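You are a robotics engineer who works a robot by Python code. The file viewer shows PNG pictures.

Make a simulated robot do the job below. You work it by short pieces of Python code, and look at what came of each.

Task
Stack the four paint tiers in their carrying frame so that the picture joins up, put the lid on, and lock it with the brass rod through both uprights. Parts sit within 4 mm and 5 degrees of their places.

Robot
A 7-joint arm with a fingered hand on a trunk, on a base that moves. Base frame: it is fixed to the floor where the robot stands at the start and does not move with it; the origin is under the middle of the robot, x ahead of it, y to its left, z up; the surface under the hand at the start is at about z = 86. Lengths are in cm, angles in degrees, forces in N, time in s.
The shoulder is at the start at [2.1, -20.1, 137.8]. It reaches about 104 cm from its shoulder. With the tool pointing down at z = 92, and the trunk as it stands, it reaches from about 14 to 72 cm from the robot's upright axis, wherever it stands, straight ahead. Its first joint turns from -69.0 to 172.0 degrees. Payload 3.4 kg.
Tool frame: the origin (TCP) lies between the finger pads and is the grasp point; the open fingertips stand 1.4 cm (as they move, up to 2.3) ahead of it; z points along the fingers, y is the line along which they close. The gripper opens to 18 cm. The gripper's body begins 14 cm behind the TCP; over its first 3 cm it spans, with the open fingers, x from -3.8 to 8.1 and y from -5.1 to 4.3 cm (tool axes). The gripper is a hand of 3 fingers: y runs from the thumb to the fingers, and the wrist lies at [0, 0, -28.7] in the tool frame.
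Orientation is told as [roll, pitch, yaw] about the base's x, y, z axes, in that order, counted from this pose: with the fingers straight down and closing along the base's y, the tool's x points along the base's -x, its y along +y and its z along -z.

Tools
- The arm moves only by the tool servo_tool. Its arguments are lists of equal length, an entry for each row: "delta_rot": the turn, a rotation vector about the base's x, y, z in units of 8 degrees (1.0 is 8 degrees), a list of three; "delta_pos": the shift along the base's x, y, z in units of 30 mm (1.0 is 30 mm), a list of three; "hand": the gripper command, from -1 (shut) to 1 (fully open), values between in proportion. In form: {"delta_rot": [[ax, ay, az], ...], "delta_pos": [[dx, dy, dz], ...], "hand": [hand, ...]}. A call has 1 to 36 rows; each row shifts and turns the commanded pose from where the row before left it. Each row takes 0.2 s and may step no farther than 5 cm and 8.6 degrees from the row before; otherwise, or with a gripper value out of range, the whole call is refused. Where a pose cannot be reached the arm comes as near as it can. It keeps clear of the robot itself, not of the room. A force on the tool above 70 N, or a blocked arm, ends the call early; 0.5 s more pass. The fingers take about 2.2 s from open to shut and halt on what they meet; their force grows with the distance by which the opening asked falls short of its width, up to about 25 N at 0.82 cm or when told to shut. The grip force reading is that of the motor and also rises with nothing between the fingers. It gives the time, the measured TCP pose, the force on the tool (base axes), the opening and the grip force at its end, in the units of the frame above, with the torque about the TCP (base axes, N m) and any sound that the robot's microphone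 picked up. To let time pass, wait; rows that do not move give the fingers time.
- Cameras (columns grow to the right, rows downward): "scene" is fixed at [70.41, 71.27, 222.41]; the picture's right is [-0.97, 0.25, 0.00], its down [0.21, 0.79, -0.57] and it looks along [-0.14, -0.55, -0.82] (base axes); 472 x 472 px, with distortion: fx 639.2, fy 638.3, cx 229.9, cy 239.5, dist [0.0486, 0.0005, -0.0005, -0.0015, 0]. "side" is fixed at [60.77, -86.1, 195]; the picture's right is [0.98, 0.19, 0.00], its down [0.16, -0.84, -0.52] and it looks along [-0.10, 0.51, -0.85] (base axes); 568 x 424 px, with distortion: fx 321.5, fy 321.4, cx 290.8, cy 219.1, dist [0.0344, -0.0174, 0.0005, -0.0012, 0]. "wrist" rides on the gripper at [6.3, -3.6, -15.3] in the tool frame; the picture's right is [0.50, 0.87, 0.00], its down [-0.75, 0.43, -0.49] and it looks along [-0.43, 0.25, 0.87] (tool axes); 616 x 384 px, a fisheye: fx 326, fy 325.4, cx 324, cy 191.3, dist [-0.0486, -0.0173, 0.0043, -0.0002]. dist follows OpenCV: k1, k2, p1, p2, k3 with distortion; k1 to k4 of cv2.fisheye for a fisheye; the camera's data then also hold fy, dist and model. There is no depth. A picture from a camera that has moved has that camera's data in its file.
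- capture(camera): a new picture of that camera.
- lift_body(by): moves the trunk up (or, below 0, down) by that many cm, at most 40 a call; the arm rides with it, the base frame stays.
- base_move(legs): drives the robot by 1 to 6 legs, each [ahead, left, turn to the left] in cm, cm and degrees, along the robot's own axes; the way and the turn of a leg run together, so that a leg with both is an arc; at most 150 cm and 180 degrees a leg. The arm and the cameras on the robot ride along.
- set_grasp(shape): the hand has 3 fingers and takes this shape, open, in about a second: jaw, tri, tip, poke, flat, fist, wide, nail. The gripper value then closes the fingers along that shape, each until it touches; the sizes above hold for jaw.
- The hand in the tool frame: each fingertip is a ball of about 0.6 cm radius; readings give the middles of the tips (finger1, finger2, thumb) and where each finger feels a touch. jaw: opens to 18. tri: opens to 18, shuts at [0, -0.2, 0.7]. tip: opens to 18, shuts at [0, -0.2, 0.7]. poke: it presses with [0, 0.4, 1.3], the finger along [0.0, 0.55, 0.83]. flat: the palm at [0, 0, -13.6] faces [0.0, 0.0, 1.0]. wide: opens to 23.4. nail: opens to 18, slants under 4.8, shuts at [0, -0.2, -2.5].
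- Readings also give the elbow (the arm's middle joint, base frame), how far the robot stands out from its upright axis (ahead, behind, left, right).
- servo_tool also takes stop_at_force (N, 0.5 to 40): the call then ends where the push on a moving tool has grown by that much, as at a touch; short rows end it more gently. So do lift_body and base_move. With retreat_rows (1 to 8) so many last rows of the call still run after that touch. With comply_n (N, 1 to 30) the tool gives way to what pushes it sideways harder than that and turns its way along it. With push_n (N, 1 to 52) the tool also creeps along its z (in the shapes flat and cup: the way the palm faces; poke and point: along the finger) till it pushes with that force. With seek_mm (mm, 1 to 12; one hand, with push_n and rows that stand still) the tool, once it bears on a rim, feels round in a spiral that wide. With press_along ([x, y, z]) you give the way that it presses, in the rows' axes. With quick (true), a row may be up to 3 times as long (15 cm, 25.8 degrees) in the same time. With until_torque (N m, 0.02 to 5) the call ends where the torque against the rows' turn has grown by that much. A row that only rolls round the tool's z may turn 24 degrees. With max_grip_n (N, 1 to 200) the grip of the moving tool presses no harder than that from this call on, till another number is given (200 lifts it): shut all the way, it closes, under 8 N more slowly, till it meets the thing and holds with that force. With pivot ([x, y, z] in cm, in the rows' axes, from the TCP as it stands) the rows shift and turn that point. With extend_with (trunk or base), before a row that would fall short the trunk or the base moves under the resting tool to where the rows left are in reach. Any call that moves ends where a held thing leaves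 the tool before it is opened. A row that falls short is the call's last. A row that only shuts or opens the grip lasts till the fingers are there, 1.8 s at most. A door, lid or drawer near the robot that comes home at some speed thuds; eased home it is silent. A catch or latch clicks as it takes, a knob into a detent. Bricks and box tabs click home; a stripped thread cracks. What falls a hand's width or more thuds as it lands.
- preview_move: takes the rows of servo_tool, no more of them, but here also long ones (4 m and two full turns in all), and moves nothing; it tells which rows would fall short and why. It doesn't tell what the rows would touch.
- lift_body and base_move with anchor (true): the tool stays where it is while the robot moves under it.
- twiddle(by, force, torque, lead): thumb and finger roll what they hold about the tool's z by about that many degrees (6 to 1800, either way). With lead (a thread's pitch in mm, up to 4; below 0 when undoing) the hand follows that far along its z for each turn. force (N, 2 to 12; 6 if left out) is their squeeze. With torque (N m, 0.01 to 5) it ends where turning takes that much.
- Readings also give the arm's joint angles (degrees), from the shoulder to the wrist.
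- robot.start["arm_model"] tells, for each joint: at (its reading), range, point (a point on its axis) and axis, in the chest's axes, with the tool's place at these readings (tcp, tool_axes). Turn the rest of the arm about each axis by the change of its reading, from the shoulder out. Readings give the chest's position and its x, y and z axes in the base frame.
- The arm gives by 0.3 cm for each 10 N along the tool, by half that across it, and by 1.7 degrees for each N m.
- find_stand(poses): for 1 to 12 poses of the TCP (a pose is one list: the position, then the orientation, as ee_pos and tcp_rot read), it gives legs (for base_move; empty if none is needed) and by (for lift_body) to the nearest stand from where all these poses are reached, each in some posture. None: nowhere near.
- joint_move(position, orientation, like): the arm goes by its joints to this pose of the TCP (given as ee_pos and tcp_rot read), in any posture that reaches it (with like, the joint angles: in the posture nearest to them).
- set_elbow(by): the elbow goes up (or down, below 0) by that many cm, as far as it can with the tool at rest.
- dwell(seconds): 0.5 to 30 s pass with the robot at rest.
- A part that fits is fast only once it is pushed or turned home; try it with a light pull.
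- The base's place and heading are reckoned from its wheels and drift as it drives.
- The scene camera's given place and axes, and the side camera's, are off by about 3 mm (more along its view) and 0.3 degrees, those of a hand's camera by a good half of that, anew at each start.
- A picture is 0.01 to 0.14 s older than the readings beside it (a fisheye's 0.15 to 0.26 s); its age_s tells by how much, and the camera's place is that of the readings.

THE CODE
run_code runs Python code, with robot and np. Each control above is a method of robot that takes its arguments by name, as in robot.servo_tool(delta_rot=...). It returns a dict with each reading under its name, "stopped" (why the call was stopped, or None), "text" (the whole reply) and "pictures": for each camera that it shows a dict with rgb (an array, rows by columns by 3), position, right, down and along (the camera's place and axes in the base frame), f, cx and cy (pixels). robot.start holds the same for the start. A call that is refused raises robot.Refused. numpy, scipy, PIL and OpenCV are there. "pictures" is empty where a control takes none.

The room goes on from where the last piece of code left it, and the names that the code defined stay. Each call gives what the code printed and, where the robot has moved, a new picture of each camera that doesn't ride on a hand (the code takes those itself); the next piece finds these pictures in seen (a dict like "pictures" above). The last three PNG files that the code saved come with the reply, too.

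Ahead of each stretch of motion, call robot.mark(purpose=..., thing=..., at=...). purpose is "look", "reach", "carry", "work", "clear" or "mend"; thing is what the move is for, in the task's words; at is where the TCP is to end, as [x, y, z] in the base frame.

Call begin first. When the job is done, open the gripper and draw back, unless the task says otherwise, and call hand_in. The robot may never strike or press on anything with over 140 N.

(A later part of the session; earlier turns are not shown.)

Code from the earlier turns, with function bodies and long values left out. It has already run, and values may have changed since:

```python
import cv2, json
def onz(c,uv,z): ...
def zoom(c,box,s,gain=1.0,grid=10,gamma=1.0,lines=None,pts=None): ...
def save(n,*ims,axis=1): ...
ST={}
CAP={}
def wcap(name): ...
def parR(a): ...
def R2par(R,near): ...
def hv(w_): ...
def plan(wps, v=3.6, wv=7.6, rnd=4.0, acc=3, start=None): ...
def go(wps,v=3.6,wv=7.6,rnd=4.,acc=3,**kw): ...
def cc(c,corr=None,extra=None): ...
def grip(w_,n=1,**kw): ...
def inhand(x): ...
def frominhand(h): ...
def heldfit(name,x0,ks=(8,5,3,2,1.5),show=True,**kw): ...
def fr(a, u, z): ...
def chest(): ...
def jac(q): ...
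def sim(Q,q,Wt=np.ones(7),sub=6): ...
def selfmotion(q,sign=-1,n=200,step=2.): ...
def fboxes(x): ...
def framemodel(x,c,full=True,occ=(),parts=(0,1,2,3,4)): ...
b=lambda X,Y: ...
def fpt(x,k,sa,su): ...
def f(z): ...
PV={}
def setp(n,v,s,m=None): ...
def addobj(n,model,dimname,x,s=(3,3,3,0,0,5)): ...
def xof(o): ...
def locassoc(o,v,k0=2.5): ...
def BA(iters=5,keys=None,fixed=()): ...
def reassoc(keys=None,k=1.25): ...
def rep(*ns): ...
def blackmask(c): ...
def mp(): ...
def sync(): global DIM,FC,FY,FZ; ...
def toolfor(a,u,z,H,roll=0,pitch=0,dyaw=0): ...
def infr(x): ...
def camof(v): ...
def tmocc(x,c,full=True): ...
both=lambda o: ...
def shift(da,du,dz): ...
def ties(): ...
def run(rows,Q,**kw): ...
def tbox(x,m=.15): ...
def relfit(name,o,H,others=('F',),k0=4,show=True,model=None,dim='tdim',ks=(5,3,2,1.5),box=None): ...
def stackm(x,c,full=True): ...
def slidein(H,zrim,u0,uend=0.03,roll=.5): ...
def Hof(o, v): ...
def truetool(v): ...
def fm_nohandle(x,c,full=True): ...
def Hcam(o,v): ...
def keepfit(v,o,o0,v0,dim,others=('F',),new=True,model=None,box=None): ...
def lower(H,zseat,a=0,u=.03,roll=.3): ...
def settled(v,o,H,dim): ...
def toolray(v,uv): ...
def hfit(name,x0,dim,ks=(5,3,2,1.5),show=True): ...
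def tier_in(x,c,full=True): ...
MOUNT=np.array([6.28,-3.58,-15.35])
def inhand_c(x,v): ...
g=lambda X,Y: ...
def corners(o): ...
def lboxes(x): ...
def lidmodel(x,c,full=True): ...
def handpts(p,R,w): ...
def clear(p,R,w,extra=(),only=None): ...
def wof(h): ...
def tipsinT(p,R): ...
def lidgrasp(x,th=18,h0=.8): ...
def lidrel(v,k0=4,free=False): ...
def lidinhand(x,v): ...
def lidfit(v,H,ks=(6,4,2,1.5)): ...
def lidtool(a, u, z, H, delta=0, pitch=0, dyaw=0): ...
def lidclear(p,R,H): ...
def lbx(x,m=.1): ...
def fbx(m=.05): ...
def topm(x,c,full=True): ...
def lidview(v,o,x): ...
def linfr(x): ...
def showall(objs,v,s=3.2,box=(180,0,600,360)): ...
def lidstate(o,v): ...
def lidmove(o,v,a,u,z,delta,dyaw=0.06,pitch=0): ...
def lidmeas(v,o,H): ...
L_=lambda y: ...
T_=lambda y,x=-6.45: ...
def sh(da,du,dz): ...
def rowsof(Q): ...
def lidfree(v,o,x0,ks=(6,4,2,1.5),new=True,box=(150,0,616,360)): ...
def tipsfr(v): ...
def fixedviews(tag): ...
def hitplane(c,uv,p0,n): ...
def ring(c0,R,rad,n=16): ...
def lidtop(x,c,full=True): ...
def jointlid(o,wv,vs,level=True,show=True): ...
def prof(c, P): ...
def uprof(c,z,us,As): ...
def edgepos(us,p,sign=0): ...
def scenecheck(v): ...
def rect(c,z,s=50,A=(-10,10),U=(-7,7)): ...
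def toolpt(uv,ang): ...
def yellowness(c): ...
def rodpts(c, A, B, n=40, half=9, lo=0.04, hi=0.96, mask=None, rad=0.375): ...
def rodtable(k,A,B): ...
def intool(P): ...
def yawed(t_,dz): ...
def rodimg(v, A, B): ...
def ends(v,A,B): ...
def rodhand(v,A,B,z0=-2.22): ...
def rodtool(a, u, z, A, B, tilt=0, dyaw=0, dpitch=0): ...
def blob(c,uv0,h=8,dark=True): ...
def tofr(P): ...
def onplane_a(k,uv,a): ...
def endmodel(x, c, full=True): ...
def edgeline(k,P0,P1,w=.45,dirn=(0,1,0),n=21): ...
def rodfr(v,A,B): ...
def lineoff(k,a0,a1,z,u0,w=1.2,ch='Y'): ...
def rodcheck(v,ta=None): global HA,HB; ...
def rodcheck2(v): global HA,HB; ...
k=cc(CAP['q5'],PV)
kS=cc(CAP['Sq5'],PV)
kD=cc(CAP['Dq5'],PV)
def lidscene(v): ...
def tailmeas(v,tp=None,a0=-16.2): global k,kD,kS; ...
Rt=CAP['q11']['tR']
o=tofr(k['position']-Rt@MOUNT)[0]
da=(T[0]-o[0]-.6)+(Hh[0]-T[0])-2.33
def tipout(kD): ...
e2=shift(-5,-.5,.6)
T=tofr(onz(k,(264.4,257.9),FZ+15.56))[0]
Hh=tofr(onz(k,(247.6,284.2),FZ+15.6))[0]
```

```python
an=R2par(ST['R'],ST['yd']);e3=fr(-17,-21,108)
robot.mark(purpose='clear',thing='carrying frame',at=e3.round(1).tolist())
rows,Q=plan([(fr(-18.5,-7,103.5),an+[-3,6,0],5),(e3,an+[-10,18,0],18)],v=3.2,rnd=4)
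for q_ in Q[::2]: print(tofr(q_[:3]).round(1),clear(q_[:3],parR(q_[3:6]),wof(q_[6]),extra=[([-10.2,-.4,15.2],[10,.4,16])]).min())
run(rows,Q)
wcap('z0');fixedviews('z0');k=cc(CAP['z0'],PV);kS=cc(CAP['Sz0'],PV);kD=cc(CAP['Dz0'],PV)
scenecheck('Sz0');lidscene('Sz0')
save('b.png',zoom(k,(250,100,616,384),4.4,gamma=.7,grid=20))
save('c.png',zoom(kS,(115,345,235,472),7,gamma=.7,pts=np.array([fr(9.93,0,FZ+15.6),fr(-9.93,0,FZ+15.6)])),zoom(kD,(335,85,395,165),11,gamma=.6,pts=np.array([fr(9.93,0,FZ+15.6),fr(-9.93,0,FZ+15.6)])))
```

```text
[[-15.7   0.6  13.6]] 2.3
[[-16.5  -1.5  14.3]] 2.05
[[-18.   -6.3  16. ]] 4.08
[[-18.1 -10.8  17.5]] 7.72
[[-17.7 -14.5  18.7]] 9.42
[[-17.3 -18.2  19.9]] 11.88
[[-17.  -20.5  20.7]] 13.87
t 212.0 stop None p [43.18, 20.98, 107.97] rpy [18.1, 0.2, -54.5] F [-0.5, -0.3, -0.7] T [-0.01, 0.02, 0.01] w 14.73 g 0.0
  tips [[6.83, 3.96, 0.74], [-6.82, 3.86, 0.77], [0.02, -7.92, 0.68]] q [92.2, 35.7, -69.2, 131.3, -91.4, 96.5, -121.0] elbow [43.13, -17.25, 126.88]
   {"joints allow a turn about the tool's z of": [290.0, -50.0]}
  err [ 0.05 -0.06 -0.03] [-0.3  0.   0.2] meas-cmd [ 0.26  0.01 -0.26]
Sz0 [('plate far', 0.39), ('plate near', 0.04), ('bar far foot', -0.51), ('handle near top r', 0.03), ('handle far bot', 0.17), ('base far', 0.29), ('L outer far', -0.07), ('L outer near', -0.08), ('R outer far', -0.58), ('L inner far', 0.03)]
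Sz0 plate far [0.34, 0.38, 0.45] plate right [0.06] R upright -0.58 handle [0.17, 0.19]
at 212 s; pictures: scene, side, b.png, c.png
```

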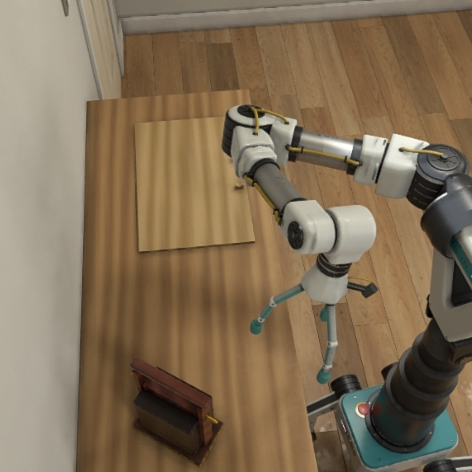

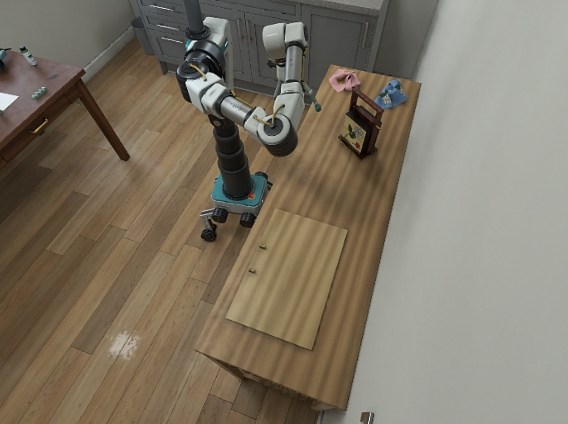

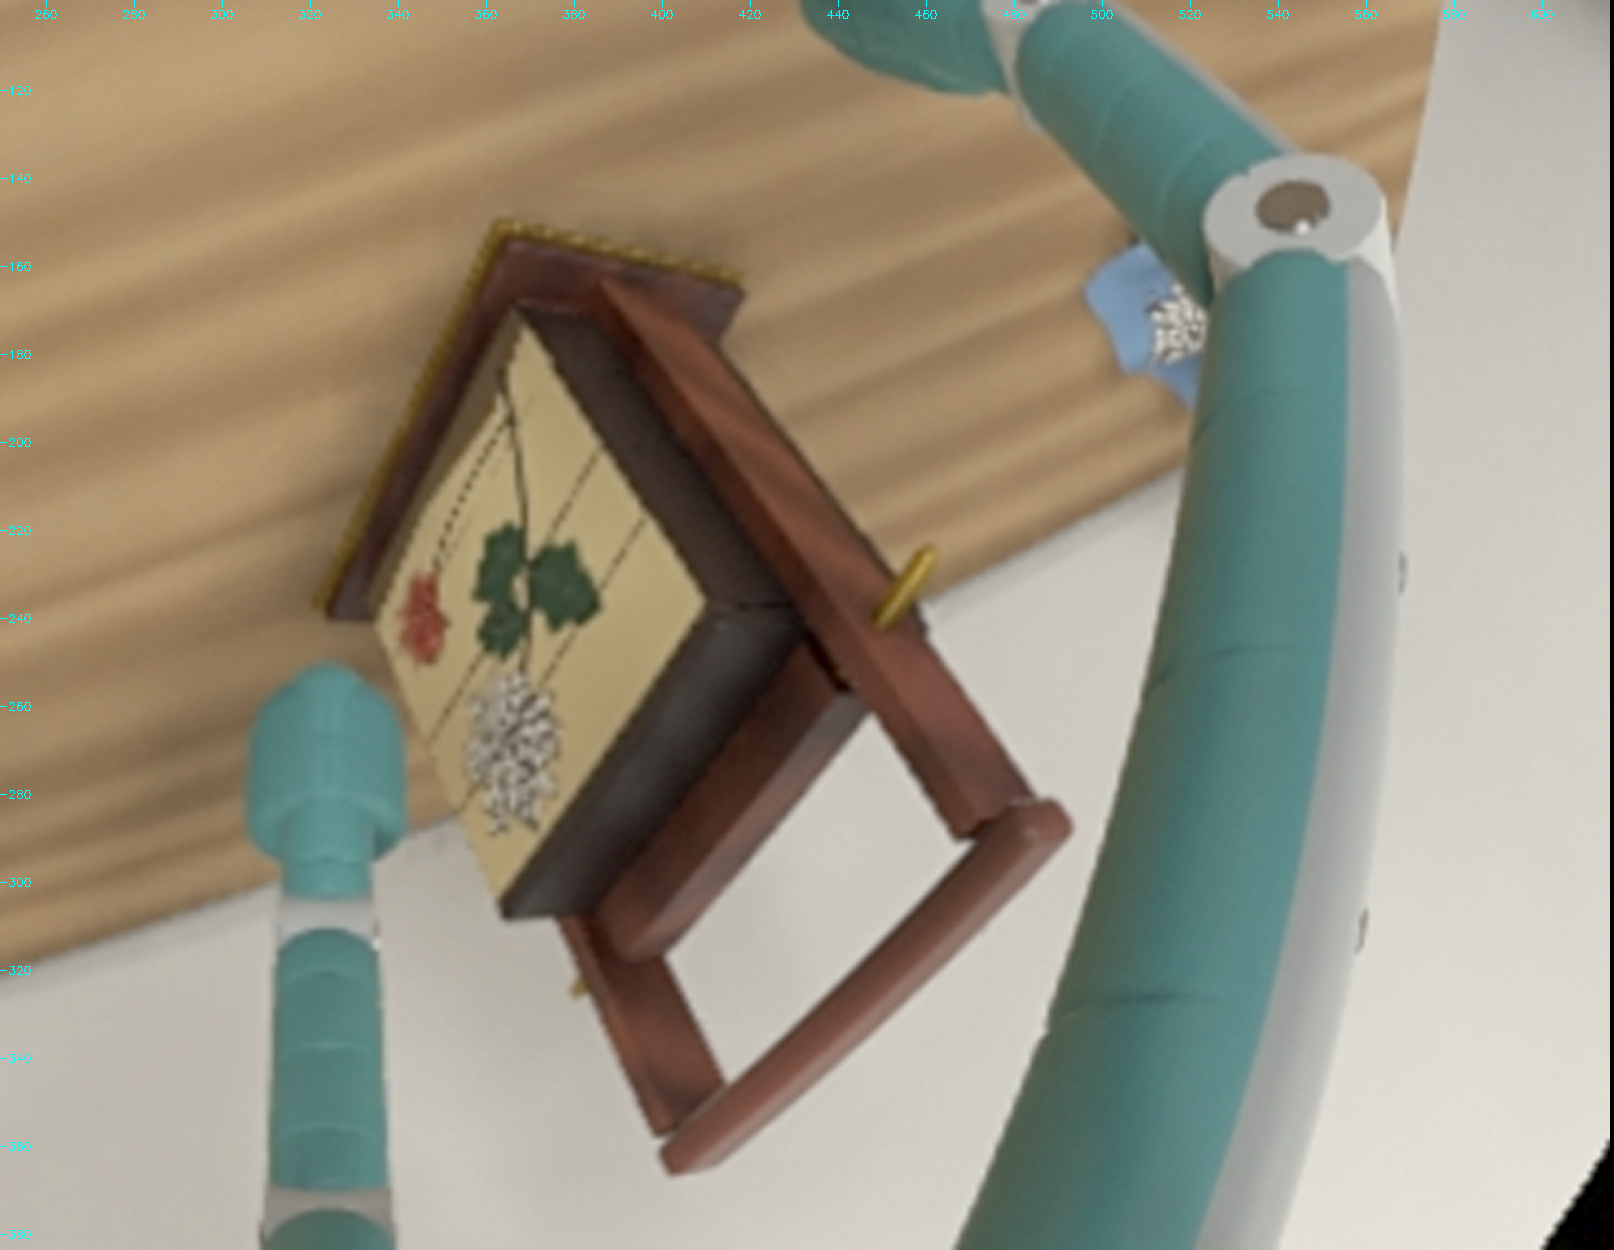

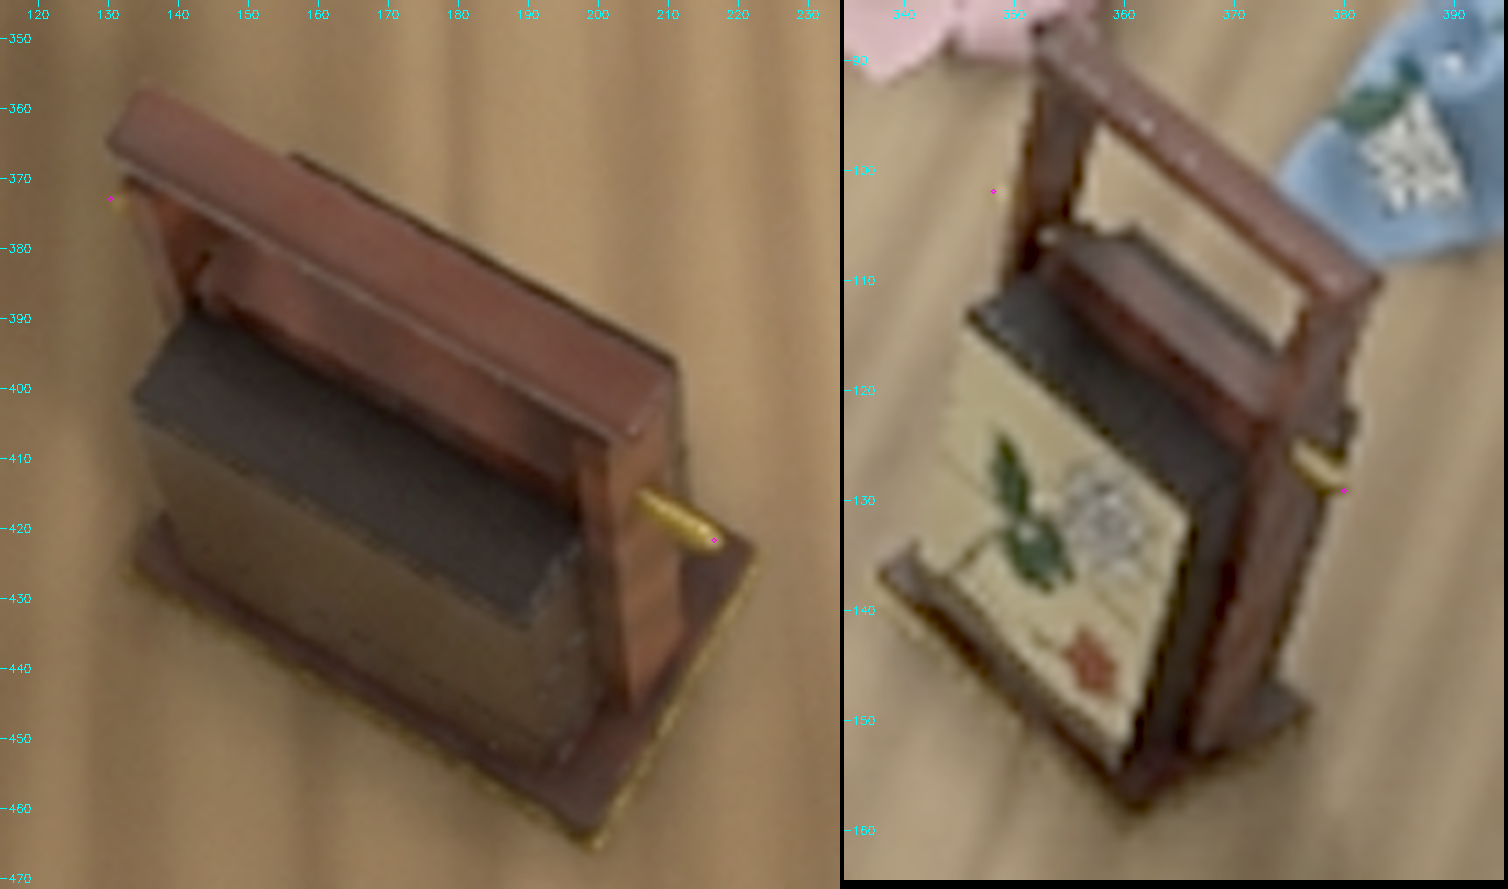

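```python
def pshift(a,b,box):
    x0,y0,x1,y1=box;f=lambda c:cv2.cvtColor(c['rgb'][y0:y1,x0:x1],cv2.COLOR_RGB2GRAY).astype(np.float32)
    return np.round(cv2.phaseCorrelate(f(a),f(b),cv2.createHanningWindow((x1-x0,y1-y0),cv2.CV_32F))[0],2)
for nm,box in(('board corner',(298,330,330,362)),('board corner 2',(210,302,242,334)),('blue cloth',(372,76,412,112)),('pink cloth',(326,64,362,92)),('frame foot',(350,145,382,165))):
    print(nm,pshift(CAP['D0'],CAP['Dz0'],box))
save('c.png',cv2.resize(CAP['D0']['rgb'][50:380,190:440],None,fx=3,fy=3),cv2.resize(CAP['Dz0']['rgb'][50:380,190:440],None,fx=3,fy=3))
```

```text
board corner [-0.07 -0.11]
board corner 2 [-0.08  0.04]
blue cloth [-0.01 -0.03]
pink cloth [ 0.06 -0.03]
frame foot [ 0.02 -0.2 ]
at 212 s; pictures: c.png
```

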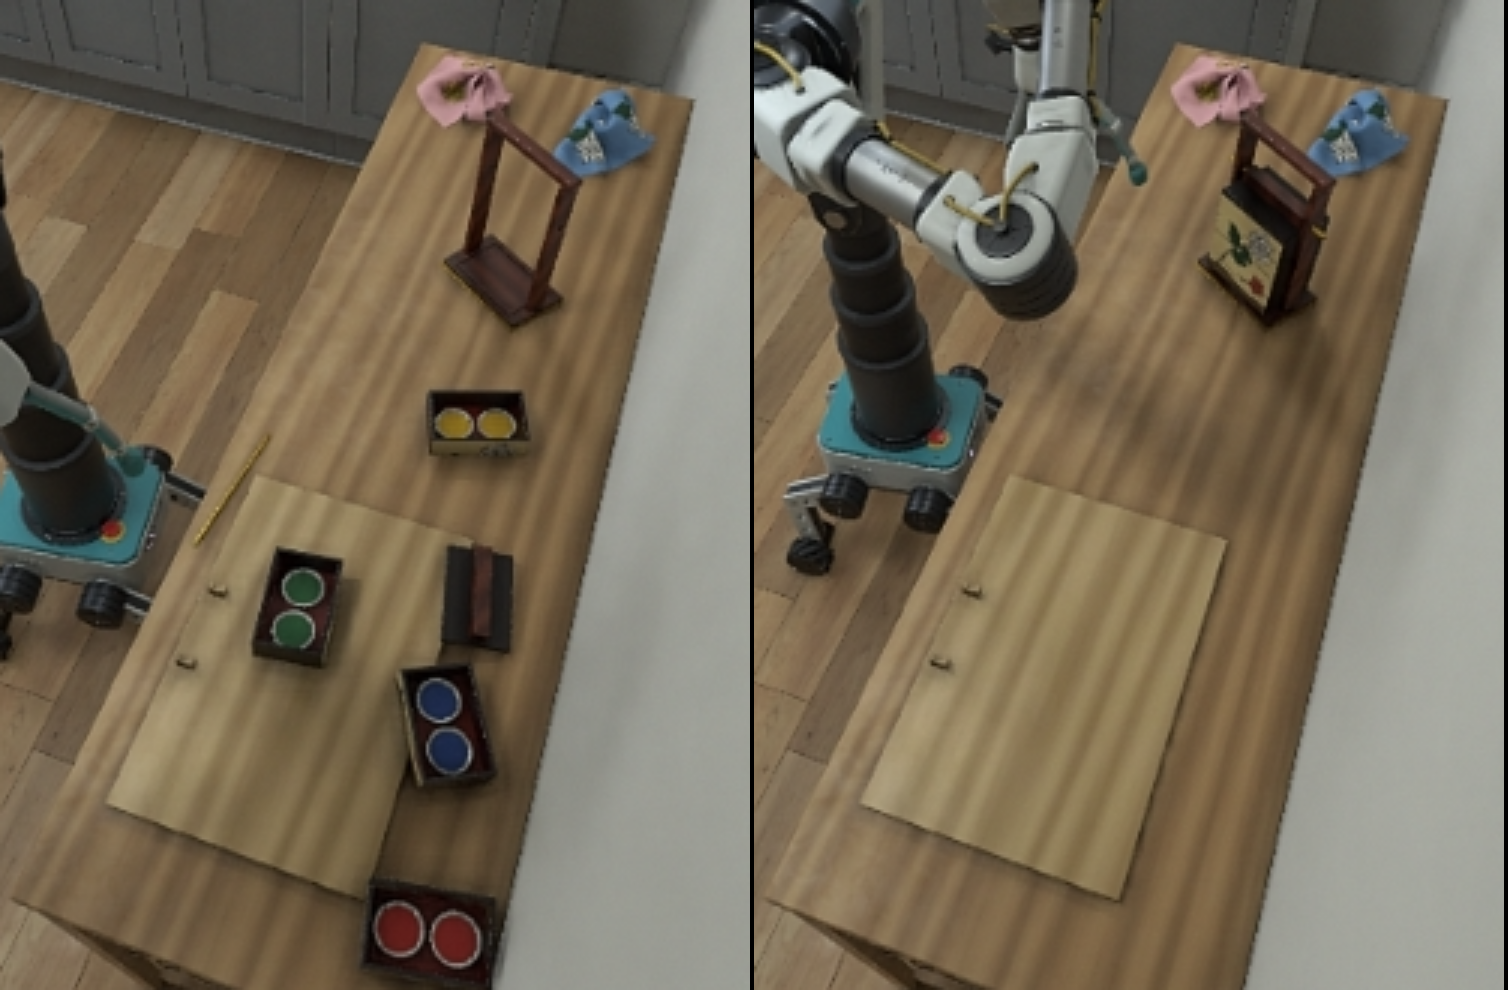

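Request:
hand_in()

```text
Handed in.
```

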